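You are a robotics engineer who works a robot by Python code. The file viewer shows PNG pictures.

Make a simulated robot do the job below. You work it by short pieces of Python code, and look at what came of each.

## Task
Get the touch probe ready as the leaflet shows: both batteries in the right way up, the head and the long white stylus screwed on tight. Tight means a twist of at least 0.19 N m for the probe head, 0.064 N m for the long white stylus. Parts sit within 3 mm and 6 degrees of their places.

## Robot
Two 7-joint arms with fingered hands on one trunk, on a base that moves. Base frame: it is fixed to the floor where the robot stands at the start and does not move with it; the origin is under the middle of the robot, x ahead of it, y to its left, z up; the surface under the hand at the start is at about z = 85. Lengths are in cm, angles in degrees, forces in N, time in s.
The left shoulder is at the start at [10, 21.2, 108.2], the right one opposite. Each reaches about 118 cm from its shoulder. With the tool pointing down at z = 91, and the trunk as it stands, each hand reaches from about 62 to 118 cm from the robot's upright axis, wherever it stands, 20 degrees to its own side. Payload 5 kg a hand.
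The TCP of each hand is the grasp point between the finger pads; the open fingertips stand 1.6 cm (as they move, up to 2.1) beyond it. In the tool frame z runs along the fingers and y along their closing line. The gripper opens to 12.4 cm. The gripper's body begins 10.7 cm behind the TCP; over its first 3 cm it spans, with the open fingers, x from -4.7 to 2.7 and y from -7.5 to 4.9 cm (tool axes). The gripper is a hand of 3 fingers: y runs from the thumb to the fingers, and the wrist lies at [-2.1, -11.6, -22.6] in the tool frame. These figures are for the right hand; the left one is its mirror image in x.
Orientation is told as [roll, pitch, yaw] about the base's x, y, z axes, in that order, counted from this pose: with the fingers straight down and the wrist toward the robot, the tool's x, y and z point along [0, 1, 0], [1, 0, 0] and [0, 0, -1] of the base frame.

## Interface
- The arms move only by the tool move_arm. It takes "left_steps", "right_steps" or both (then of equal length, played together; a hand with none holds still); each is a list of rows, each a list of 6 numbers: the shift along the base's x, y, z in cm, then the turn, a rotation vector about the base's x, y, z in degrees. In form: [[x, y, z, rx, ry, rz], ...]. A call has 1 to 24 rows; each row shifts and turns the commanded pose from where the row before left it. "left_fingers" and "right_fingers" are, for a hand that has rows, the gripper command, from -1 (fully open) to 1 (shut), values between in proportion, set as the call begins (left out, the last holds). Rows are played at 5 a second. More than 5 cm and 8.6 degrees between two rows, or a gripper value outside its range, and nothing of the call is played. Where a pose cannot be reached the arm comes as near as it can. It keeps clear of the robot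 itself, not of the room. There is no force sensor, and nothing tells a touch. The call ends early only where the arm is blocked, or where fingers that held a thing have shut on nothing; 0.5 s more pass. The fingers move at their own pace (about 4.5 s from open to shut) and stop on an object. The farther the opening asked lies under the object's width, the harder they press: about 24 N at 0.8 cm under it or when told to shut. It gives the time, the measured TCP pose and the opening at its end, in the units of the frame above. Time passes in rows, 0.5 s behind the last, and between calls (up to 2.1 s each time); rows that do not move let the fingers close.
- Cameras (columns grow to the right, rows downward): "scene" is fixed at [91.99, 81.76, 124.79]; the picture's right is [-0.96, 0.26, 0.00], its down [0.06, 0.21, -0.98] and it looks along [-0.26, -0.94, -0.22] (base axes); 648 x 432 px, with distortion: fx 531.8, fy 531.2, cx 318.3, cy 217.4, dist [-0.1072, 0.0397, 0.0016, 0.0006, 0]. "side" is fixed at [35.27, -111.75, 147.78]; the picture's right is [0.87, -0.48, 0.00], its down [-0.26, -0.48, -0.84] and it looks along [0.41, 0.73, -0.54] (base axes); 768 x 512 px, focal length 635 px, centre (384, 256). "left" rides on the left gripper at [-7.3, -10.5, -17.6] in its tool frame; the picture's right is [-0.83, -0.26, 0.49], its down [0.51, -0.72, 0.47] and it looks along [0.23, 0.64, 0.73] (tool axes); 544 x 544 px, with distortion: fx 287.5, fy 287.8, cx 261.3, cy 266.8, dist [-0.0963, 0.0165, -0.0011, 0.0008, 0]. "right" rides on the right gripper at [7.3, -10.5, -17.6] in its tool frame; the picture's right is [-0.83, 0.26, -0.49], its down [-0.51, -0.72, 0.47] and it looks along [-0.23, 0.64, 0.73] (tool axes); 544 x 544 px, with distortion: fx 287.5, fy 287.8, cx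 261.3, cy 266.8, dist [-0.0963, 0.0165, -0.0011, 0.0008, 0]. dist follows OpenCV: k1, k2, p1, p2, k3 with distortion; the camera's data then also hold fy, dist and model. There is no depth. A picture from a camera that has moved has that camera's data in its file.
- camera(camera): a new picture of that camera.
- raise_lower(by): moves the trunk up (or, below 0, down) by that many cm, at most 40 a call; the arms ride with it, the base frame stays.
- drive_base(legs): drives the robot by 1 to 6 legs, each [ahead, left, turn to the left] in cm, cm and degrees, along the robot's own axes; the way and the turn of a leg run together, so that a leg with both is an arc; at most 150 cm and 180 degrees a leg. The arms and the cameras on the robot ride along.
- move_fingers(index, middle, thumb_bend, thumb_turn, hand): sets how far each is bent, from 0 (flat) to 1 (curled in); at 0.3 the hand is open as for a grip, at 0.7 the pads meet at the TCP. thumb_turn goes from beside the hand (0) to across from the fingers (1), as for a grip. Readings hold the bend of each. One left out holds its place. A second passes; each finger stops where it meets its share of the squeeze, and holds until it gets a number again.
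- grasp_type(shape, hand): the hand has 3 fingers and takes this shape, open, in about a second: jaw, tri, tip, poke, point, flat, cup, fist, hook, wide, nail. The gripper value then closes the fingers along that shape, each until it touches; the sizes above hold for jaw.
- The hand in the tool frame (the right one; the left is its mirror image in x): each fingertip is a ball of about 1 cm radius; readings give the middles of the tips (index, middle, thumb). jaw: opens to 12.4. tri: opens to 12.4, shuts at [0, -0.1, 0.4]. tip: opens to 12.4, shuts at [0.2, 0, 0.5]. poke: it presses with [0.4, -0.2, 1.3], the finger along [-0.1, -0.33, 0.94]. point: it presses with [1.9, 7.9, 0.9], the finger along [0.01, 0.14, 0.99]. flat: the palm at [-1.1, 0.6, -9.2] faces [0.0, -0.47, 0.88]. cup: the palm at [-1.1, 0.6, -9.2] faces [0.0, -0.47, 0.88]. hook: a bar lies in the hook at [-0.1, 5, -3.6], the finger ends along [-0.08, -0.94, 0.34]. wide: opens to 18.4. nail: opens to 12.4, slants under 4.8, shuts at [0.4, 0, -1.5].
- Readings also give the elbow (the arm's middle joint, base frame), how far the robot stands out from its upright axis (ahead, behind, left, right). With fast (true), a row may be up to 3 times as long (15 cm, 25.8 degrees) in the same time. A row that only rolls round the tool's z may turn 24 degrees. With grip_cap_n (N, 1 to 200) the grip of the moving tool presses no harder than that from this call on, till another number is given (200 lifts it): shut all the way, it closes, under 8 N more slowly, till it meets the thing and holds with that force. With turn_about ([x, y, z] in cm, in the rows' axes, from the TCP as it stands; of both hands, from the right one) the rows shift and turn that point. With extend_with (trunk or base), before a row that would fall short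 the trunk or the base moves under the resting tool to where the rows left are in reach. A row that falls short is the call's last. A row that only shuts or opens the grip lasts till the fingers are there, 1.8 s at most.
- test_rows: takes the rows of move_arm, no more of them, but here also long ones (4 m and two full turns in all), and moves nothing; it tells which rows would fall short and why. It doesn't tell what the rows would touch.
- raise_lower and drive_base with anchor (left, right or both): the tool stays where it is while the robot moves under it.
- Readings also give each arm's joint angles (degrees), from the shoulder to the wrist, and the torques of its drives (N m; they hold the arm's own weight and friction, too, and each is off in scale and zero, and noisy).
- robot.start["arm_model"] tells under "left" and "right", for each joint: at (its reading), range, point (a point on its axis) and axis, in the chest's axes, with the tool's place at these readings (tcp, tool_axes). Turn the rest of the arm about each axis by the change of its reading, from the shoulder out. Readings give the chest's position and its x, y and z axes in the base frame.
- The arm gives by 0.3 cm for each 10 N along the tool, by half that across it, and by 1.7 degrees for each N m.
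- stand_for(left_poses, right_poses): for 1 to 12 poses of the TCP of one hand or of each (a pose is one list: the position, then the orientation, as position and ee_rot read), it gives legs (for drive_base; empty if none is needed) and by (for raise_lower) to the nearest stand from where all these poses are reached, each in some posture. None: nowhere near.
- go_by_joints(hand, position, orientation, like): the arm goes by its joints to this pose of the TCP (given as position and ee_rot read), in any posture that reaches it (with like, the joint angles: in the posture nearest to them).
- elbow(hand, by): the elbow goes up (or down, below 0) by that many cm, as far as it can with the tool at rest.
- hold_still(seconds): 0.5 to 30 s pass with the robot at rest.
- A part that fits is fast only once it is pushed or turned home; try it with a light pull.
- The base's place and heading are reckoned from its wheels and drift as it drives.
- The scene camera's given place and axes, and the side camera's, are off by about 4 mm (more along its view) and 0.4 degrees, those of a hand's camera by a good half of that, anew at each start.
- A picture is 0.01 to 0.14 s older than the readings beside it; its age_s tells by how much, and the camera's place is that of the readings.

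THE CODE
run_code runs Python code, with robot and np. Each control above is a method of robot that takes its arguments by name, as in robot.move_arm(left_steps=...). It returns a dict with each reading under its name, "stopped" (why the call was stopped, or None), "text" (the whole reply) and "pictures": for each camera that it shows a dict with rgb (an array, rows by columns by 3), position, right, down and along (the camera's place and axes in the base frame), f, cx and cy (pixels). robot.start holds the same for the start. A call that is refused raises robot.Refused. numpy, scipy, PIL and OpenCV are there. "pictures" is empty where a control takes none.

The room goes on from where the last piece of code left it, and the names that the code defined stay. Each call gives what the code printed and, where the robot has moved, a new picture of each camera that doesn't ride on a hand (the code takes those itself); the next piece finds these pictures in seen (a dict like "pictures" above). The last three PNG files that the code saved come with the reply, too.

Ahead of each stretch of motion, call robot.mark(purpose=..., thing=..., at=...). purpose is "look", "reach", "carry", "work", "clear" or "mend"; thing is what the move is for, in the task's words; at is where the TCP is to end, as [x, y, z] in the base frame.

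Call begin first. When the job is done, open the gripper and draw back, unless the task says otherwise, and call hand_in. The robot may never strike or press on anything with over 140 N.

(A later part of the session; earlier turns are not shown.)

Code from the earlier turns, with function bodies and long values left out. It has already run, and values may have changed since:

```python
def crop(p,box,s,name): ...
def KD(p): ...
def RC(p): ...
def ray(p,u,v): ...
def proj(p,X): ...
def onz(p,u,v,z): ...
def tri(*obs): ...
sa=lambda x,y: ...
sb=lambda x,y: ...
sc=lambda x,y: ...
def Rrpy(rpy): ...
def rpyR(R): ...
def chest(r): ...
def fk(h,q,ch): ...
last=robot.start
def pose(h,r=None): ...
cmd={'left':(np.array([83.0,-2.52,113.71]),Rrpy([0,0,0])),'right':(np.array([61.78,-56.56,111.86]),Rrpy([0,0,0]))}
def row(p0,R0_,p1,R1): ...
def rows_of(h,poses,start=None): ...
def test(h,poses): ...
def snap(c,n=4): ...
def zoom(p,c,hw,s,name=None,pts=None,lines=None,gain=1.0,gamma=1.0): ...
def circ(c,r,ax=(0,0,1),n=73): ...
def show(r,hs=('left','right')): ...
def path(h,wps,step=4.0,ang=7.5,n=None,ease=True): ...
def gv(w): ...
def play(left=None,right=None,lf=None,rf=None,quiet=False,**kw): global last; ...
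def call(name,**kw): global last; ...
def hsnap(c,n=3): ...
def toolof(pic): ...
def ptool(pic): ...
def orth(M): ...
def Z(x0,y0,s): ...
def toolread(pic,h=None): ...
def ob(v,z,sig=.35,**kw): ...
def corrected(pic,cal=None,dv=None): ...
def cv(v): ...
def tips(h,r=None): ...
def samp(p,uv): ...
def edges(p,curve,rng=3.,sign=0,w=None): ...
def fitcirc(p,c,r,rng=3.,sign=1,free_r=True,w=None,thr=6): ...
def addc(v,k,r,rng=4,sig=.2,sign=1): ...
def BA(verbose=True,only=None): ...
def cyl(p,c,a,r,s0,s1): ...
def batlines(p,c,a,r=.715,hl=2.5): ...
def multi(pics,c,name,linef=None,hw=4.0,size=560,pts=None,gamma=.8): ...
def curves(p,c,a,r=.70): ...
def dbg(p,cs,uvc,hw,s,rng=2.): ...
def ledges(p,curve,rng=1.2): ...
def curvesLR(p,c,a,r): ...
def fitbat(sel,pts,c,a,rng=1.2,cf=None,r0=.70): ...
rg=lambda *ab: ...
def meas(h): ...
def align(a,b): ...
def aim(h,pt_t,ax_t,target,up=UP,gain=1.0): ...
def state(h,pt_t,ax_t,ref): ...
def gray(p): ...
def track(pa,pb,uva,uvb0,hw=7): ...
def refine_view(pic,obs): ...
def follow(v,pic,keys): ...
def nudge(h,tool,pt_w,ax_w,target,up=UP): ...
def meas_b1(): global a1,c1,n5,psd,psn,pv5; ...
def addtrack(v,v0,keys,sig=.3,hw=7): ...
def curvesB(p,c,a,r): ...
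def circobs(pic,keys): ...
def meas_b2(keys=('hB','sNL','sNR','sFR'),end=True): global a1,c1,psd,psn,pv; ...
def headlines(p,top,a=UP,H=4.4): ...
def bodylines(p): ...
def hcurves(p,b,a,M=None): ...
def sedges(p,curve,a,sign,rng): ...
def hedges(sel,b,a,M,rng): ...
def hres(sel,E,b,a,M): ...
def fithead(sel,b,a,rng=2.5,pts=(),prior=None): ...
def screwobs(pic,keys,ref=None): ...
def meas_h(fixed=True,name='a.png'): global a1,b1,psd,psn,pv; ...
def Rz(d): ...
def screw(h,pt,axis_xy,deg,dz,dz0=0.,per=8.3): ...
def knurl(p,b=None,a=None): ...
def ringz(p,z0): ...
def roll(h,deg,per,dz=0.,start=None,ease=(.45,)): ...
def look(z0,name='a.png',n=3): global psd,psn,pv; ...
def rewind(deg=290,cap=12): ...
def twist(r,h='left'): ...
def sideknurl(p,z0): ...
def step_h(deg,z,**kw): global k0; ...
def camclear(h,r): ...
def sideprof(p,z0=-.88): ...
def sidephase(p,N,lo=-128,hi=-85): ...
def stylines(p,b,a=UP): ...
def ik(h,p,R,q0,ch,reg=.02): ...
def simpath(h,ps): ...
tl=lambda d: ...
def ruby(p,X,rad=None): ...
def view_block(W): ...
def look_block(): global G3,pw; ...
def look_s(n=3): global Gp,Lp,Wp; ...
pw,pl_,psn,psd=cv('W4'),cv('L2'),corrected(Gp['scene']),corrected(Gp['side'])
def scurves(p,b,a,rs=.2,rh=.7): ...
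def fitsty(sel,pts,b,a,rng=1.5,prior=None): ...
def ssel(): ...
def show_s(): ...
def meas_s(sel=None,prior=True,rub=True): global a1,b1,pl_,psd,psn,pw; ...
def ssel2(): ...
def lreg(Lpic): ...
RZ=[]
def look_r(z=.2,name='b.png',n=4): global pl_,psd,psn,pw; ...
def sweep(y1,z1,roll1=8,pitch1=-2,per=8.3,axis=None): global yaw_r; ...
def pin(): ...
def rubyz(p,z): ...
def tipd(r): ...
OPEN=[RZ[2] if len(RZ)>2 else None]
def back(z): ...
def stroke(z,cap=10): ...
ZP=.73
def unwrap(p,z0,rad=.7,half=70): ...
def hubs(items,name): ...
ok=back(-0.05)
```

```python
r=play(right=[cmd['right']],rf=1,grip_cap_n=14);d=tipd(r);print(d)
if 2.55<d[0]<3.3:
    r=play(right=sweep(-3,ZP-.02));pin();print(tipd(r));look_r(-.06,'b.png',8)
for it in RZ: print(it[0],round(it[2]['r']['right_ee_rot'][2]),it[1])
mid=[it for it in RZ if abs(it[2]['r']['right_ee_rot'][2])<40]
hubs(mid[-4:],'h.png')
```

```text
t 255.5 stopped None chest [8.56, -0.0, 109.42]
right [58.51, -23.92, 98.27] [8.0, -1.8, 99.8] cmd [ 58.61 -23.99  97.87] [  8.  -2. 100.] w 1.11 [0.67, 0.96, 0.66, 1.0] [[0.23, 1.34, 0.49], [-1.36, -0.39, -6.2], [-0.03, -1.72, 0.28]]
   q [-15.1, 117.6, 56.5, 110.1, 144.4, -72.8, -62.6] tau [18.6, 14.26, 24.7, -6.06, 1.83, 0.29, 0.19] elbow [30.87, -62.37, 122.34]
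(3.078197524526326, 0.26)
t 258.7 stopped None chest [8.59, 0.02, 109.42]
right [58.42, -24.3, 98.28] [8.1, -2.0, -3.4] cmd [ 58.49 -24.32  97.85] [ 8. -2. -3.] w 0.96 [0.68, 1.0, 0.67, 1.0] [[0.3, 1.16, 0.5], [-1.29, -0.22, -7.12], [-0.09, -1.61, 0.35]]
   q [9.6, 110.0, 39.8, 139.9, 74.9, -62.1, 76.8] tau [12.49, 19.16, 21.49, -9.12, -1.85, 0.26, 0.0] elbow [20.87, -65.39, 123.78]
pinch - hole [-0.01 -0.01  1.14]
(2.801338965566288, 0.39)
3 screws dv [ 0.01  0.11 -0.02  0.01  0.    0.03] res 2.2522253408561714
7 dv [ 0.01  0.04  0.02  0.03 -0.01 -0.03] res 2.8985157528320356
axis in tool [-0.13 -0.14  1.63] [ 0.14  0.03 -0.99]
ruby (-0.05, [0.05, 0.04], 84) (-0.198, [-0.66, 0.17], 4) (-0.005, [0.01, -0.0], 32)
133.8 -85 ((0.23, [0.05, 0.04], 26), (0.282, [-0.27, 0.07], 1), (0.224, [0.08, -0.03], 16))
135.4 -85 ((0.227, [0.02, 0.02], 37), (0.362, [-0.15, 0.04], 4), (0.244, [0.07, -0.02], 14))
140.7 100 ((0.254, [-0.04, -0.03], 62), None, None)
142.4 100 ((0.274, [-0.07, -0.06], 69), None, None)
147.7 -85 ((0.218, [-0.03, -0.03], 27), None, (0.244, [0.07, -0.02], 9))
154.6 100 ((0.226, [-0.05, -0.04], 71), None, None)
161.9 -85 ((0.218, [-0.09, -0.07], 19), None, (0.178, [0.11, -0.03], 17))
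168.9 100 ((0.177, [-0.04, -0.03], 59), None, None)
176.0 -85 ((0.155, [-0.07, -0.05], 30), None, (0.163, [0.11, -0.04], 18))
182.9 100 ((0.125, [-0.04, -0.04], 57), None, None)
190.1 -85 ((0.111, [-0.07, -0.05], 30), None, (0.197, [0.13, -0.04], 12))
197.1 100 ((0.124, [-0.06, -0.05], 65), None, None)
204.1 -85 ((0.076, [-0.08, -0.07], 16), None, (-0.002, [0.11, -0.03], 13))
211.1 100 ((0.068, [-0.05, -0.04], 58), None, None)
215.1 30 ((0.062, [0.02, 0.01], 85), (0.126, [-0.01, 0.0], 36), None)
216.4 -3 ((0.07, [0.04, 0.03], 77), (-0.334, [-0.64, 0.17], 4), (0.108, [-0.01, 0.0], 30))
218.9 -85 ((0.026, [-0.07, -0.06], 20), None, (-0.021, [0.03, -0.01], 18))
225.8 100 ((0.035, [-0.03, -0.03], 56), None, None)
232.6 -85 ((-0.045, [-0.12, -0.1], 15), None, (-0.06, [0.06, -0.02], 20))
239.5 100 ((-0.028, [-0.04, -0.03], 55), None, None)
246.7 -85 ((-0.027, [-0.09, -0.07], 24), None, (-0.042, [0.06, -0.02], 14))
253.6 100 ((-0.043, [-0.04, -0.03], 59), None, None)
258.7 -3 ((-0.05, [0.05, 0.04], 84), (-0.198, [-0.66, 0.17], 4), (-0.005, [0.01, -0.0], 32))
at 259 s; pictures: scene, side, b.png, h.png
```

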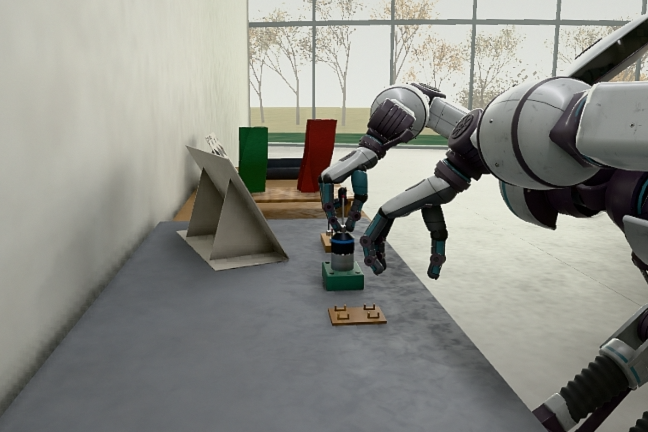

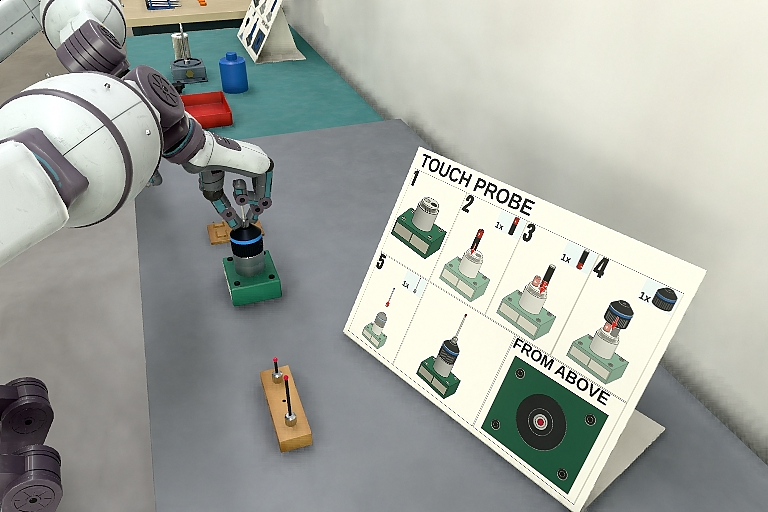

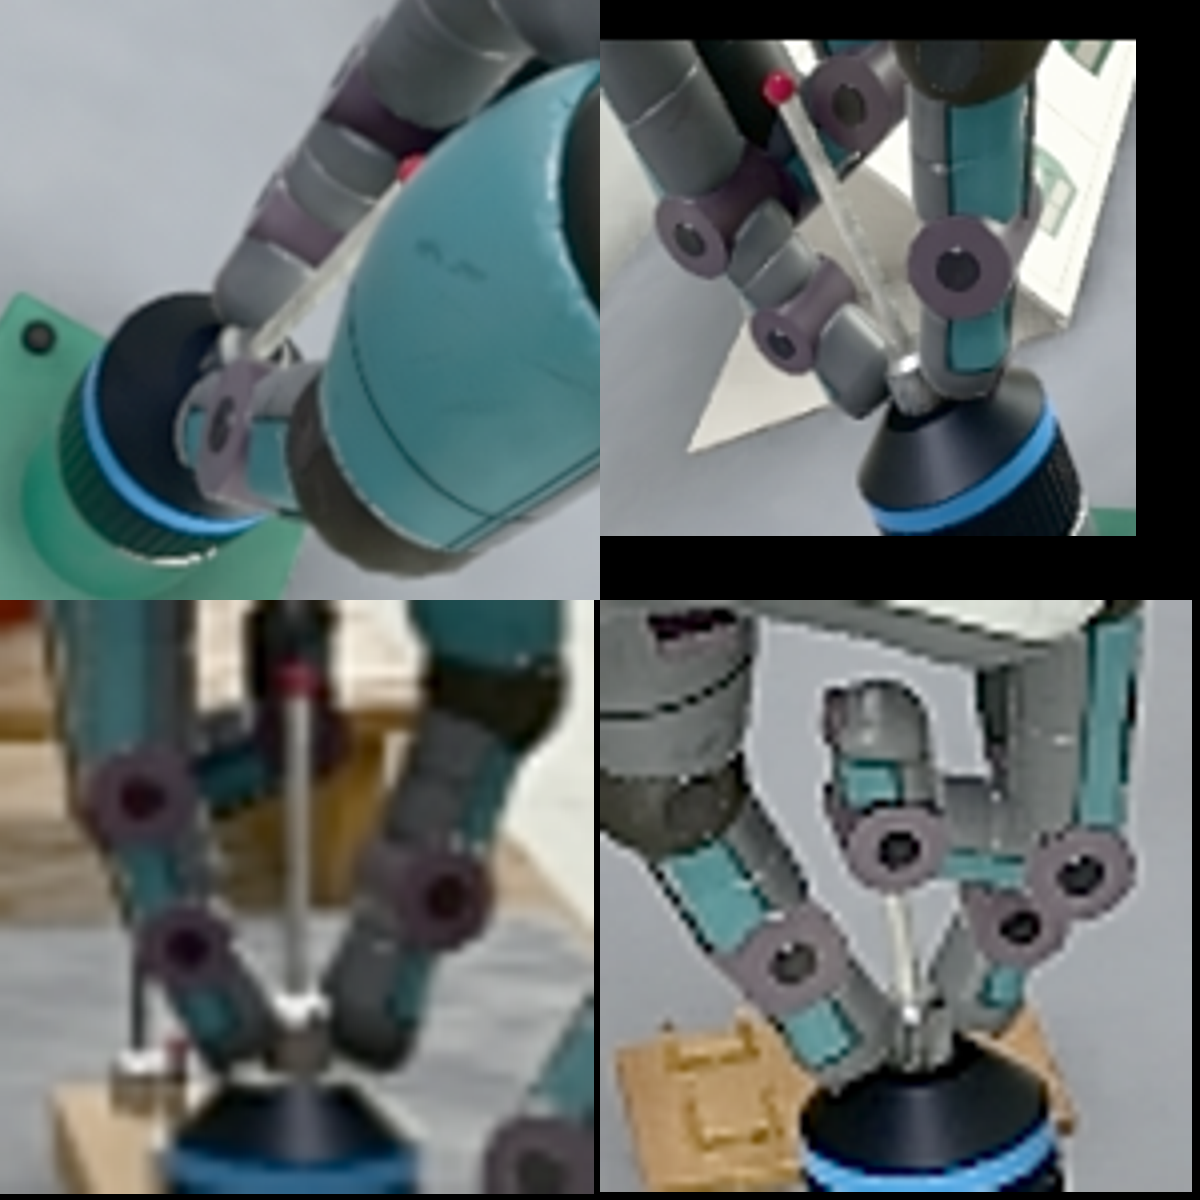

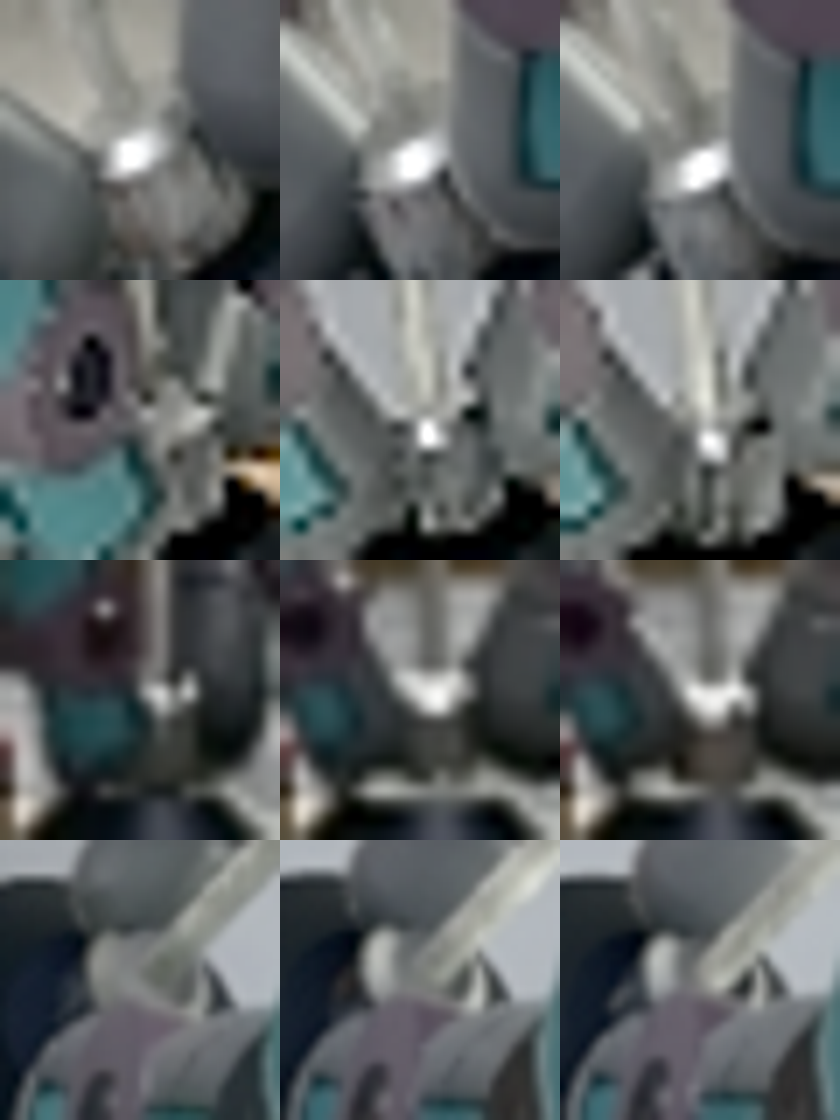

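```python
r=play(right=sweep(-85,ZP-.03));pin();print(tipd(r));look_r(-.07,'b.png',4)
ok=back(-0.07);print(ok)
for it in OPEN[-4:]: print(it[0],it[1])
hubs(OPEN[-5:],'h.png')
```

```text
t 261.3 stopped None chest [8.38, 0.03, 109.39]
right [58.45, -24.28, 98.11] [8.3, -1.9, -85.2] cmd [ 58.22 -24.21  97.84] [  8.  -2. -85.] w 1.06 [0.68, 1.0, 0.66, 1.0] [[0.3, 1.16, 0.5], [-1.29, -0.22, -7.12], [0.03, -1.64, 0.33]]
   q [1.4, 142.4, 44.7, 131.7, 98.2, -95.1, 161.6] tau [16.58, 10.19, 15.92, -8.87, 0.21, -0.94, -0.03] elbow [34.48, -48.56, 139.22]
pinch - hole [ 0.2  -0.06  0.98]
(2.8181199406696655, 0.27)
2 screws dv [-0.11  0.05 -0.    0.02  0.02  0.02] res 2.2260459268932986
8 dv [ 0.06  0.03  0.04 -0.02  0.02  0.01] res 2.9756059696943282
axis in tool [-0.09 -0.15  1.5 ] [ 0.14  0.03 -0.99]
ruby (-0.069, [-0.06, -0.05], 23) (-0.03, [-0.18, 0.05], 6) (-0.049, [0.07, -0.02], 19)
pinch - hole [-0.03  0.01  1.01]
2 screws dv [ 0.03  0.01  0.    0.01 -0.01 -0.01] res 0.5299489453633016
7 dv [ 0.06  0.05  0.04  0.03  0.   -0.  ] res 4.52271233769442
axis in tool [-0.01 -0.16  1.55] [ 0.13  0.04 -0.99]
ruby (-0.094, [-0.03, -0.03], 57) None None
True
225.8 ((0.035, [-0.03, -0.03], 56), None, None)
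239.5 ((-0.028, [-0.04, -0.03], 55), None, None)
253.6 ((-0.043, [-0.04, -0.03], 59), None, None)
267.7 ((-0.094, [-0.03, -0.03], 57), None, None)
at 268 s; pictures: scene, side, b.png, a.png, h.png
```

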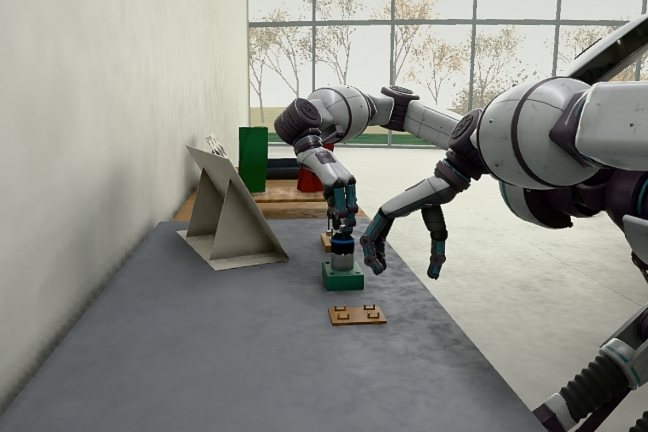

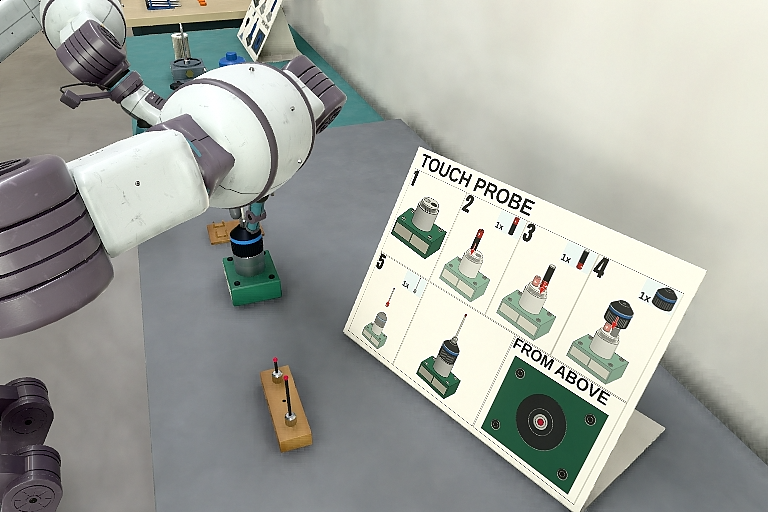

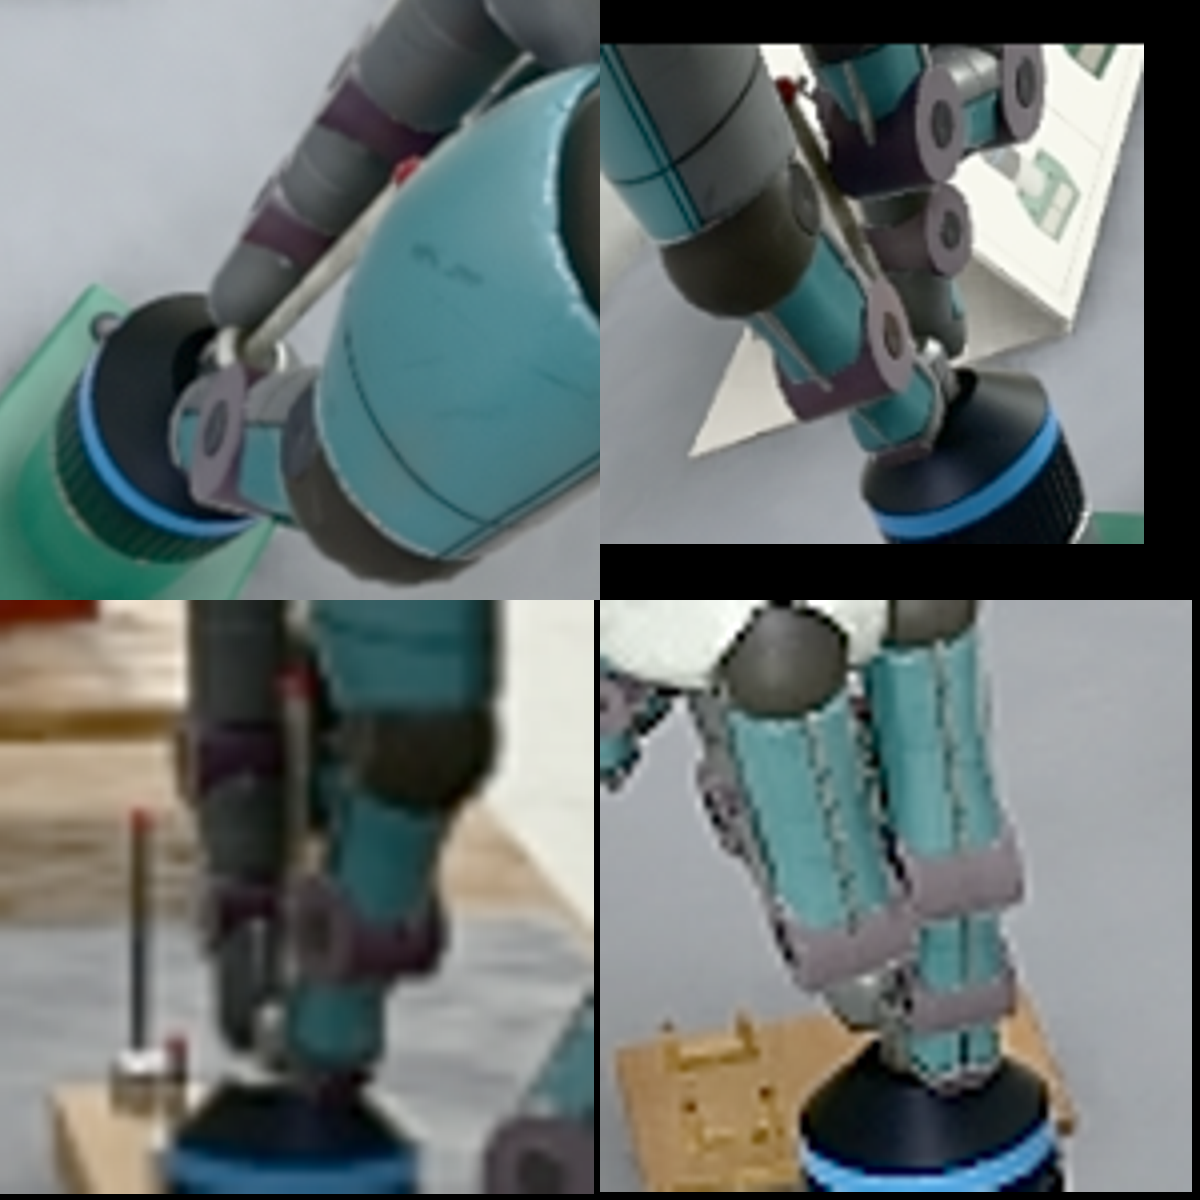

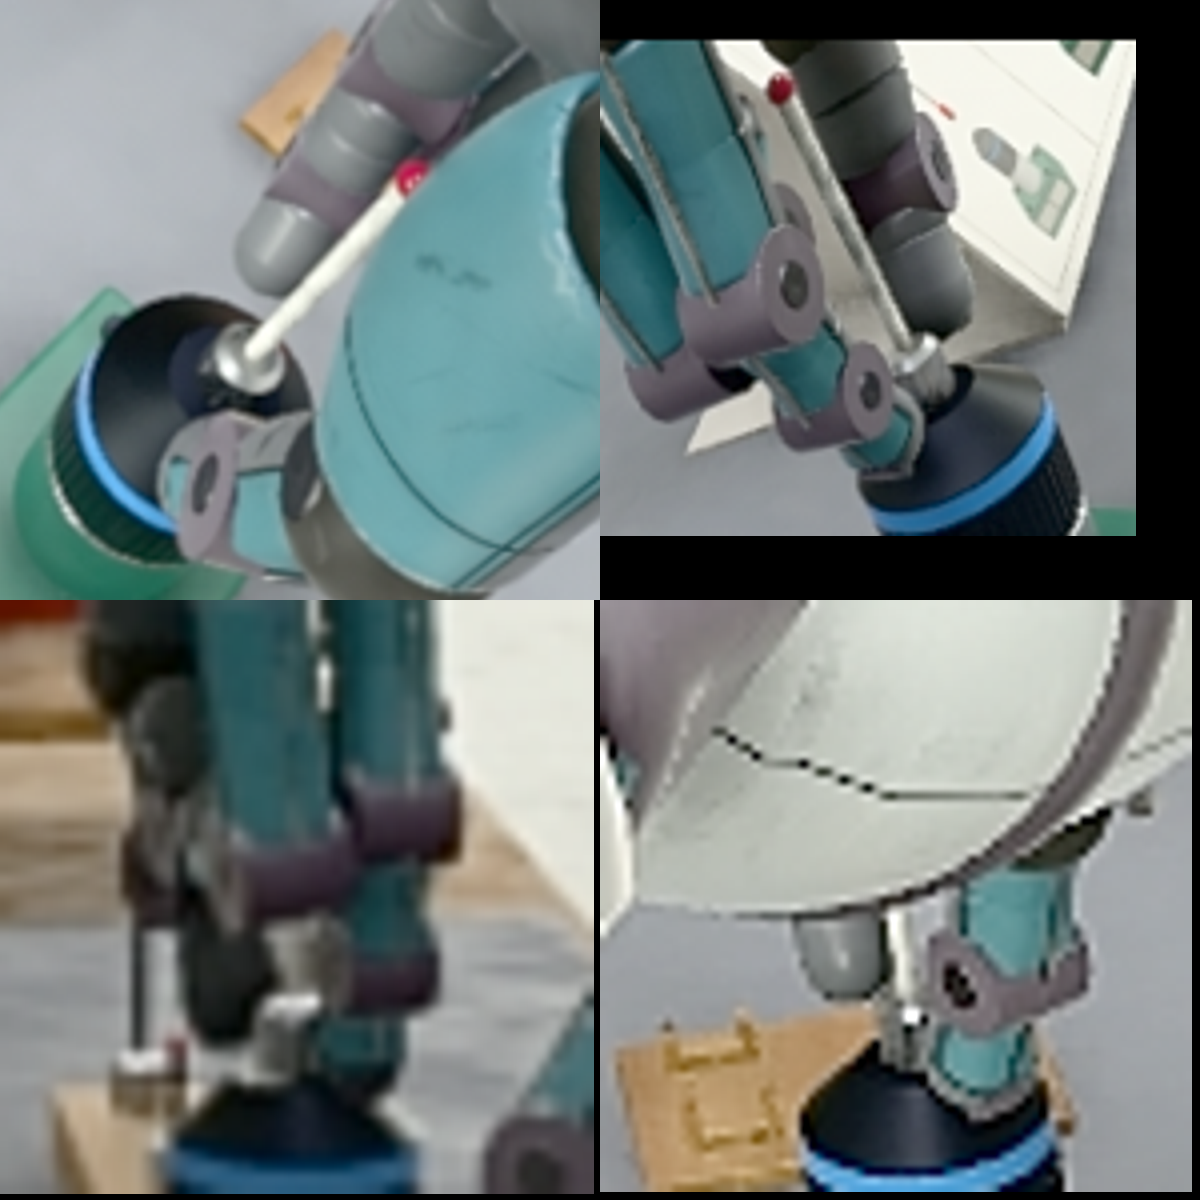

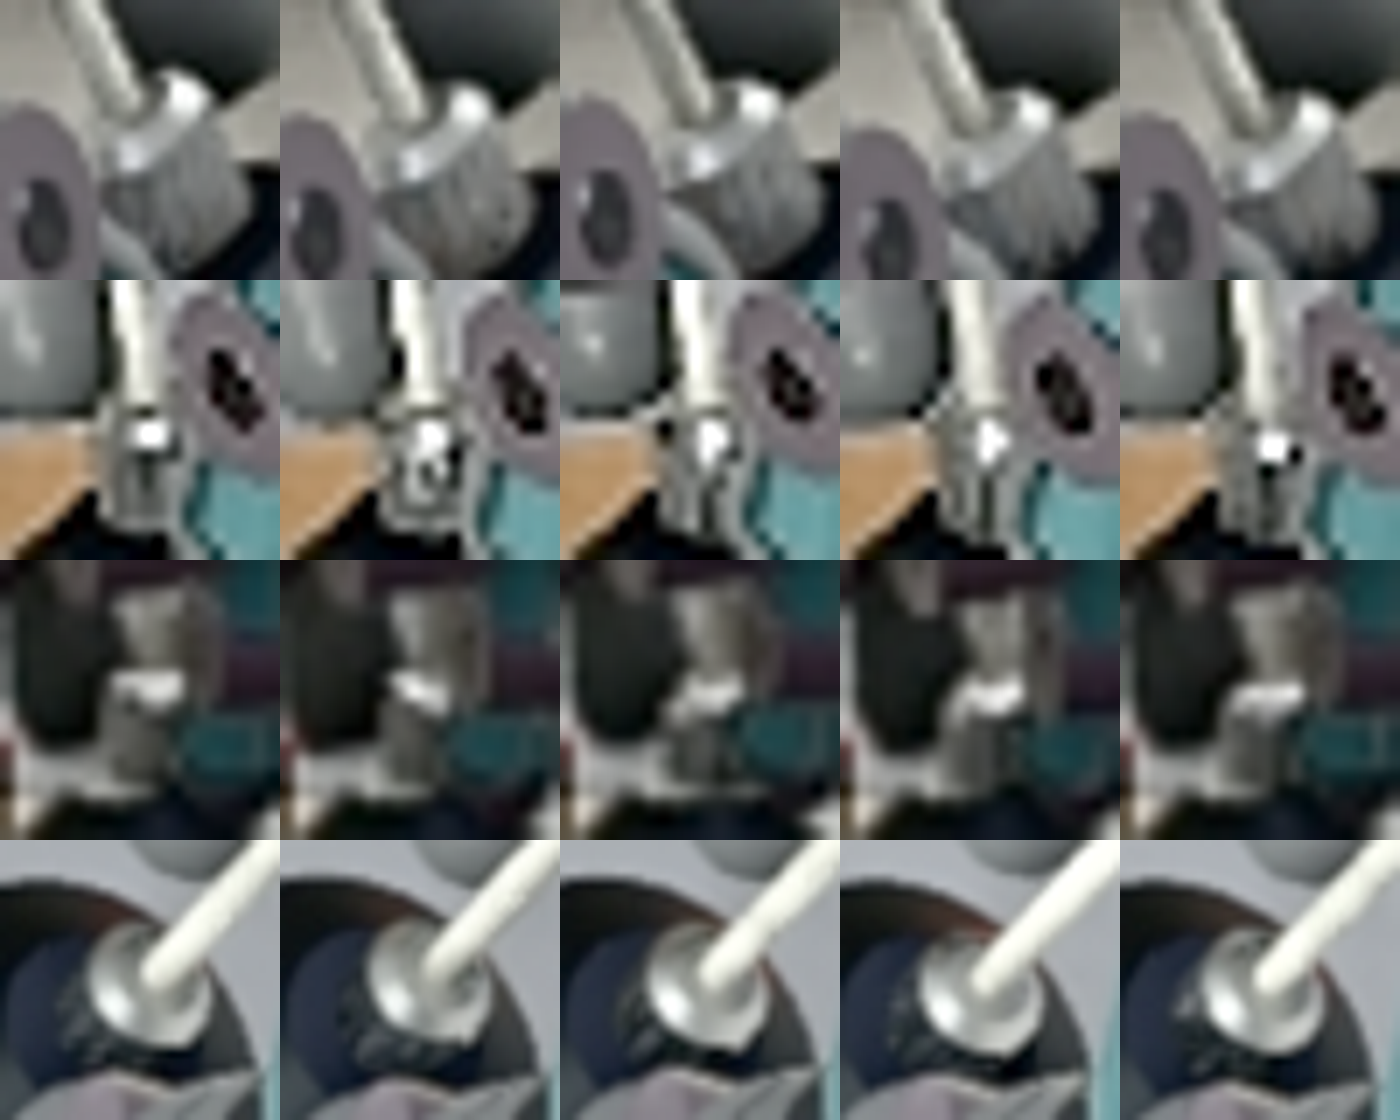

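```python
r=play(right=[cmd['right']],rf=1,grip_cap_n=14);d=tipd(r);print(d)
if 2.55<d[0]<3.3:
    r=play(right=sweep(-3,ZP-.02));pin();print(tipd(r));look_r(-.1,'b.png',8)
mid=[it for it in RZ if abs(it[2]['r']['right_ee_rot'][2])<20]
for it in mid: print(it[0],it[1])
hubs(mid[-4:],'h.png')
```

```text
t 269.6 stopped None chest [8.33, 0.04, 109.34]
right [58.46, -23.93, 98.2] [7.9, -2.1, 99.5] cmd [ 58.61 -23.99  97.87] [  8.  -2. 100.] w 0.99 [0.67, 0.97, 0.66, 1.0] [[0.35, 1.16, 0.51], [-1.18, -0.46, -6.41], [-0.05, -1.59, 0.3]]
   q [-14.4, 117.7, 55.4, 110.1, 145.0, -72.3, -63.1] tau [19.83, 14.54, 24.43, -6.29, 1.99, 0.36, 0.1] elbow [30.47, -62.18, 122.2]
(2.7868620346188653, 0.39999999999999997)
t 272.9 stopped None chest [8.29, -0.04, 109.3]
right [58.52, -24.44, 98.18] [8.2, -2.2, -3.0] cmd [ 58.49 -24.32  97.85] [ 8. -2. -3.] w 0.82 [0.68, 1.0, 0.67, 1.0] [[0.35, 1.16, 0.51], [-1.19, -0.29, -7.07], [-0.4, -1.47, 0.25]]
   q [11.6, 110.6, 37.4, 139.8, 75.0, -60.7, 76.3] tau [12.59, 20.34, 20.57, -7.39, -0.51, 1.07, 0.25] elbow [20.32, -65.21, 124.0]
pinch - hole [ 0.01 -0.14  1.04]
(2.747180372673043, 0.75)
3 screws dv [ 0.07  0.02  0.02  0.   -0.01  0.03] res 1.4640114603367298
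8 dv [ 0.07  0.04  0.03  0.03  0.   -0.04] res 2.725464381367715
axis in tool [ 0.1  -0.24  1.63] [ 0.14  0.04 -0.99]
ruby (-0.066, [0.04, 0.03], 74) (-0.322, [-0.67, 0.17], 4) (-0.049, [0.01, -0.0], 29)
216.4 ((0.07, [0.04, 0.03], 77), (-0.334, [-0.64, 0.17], 4), (0.108, [-0.01, 0.0], 30))
258.7 ((-0.05, [0.05, 0.04], 84), (-0.198, [-0.66, 0.17], 4), (-0.005, [0.01, -0.0], 32))
272.9 ((-0.066, [0.04, 0.03], 74), (-0.322, [-0.67, 0.17], 4), (-0.049, [0.01, -0.0], 29))
at 273 s; pictures: scene, side, b.png, h.png
```

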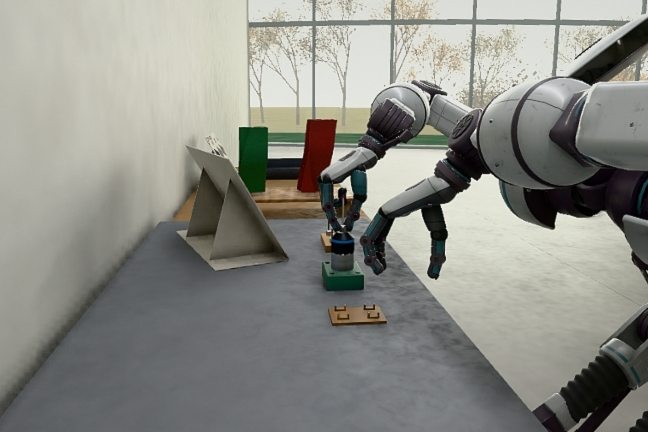

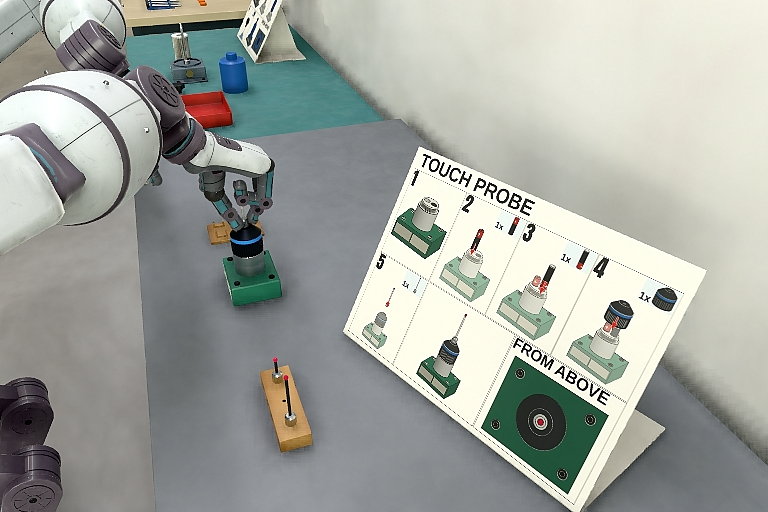

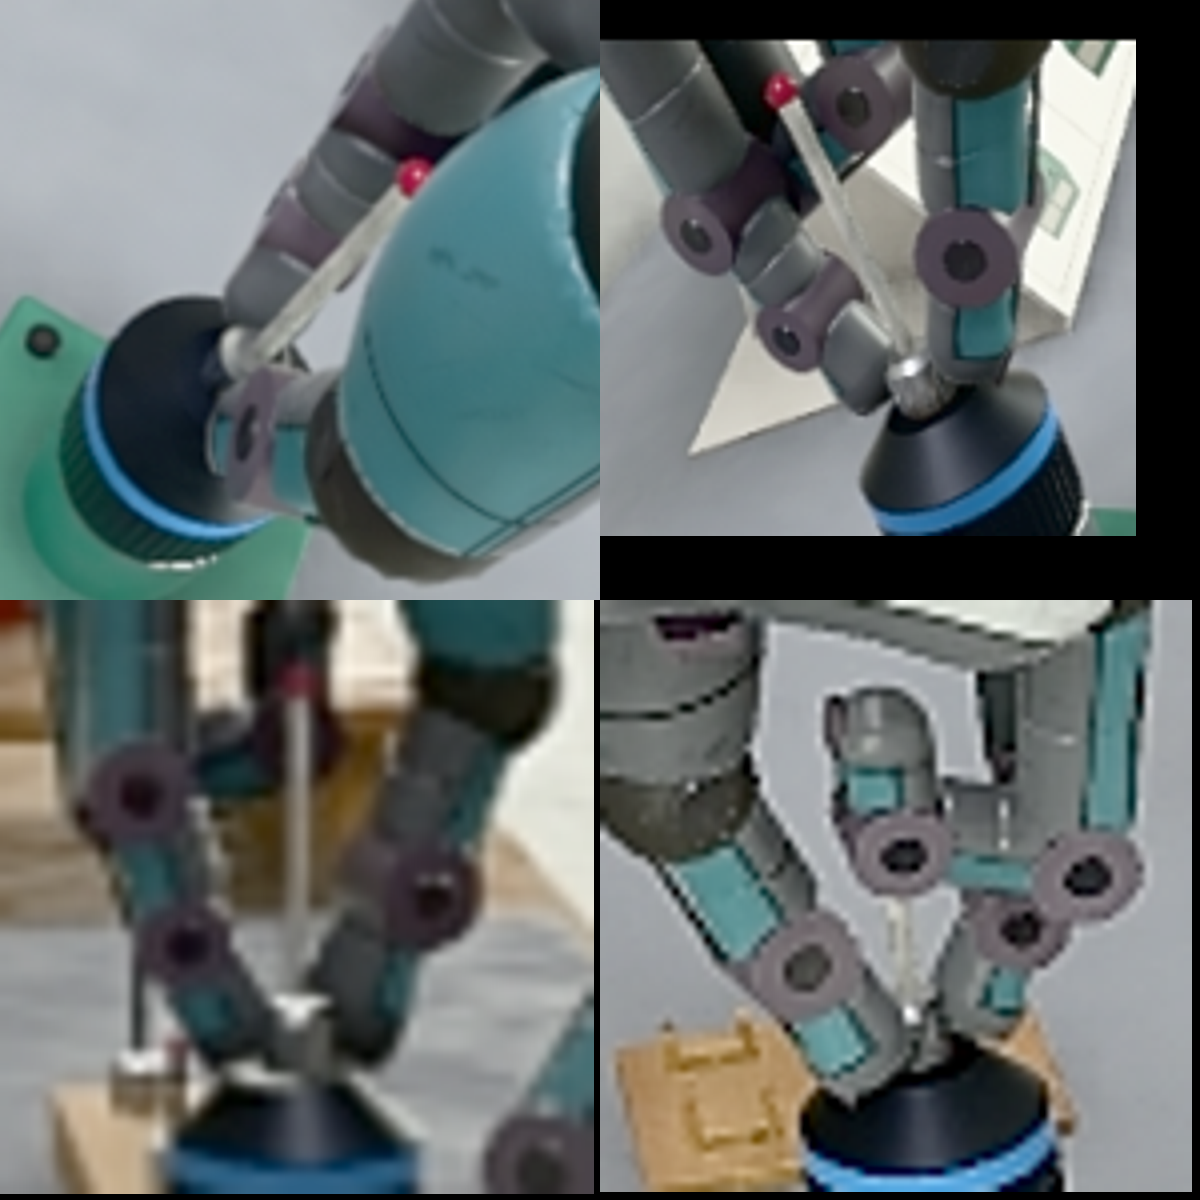

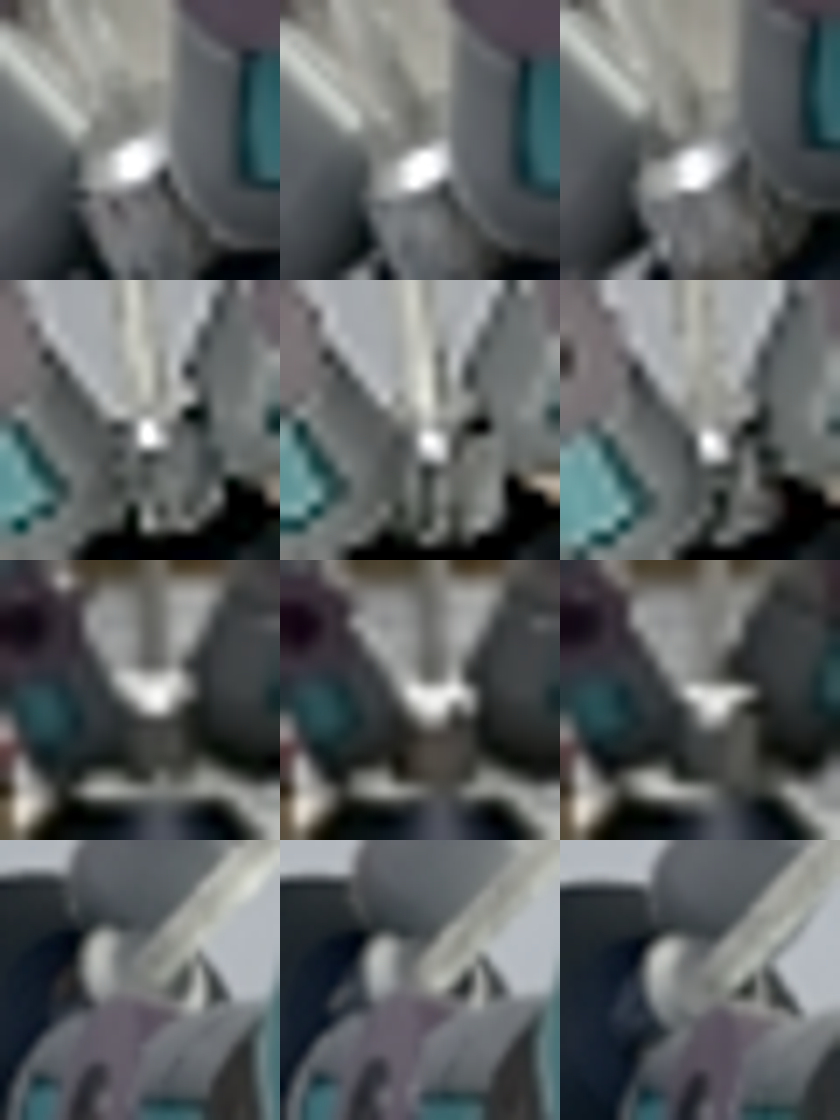

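```python
r=play(right=sweep(-23,ZP-.03,per=5));pin();print(tipd(r));look_r(-.1,'b.png',8)
hubs(RZ[-3:],'h.png')
print(sidephase(psd,44,-130,-88))
```

```text
t 274.3 stopped None chest [8.33, -0.09, 109.29]
right [58.33, -24.48, 98.18] [7.9, -2.2, -23.1] cmd [ 58.42 -24.33  97.84] [  8.  -2. -23.] w 0.94 [0.67, 1.0, 0.66, 1.0] [[0.35, 1.16, 0.51], [-1.19, -0.29, -7.07], [-0.35, -1.36, 0.17]]
   q [9.6, 118.3, 39.6, 142.1, 71.8, -71.9, 102.3] tau [13.04, 19.06, 21.23, -7.63, -1.36, 1.74, 0.45] elbow [23.48, -62.02, 128.95]
pinch - hole [-0.11 -0.19  1.01]
(2.6374229846575616, 0.7)
3 screws dv [ 0.07 -0.01  0.02 -0.01 -0.01  0.  ] res 1.3480807650170472
8 dv [ 0.02  0.03  0.14 -0.01  0.   -0.02] res 2.85545869160401
axis in tool [ 0.19 -0.18  1.63] [ 0.14  0.04 -0.99]
ruby (-0.052, [0.05, 0.04], 80) (0.105, [-0.12, 0.03], 10) (-0.071, [-0.09, 0.03], 19)
(-0.21, 0.74)
at 274 s; pictures: scene, side, b.png, h.png
```

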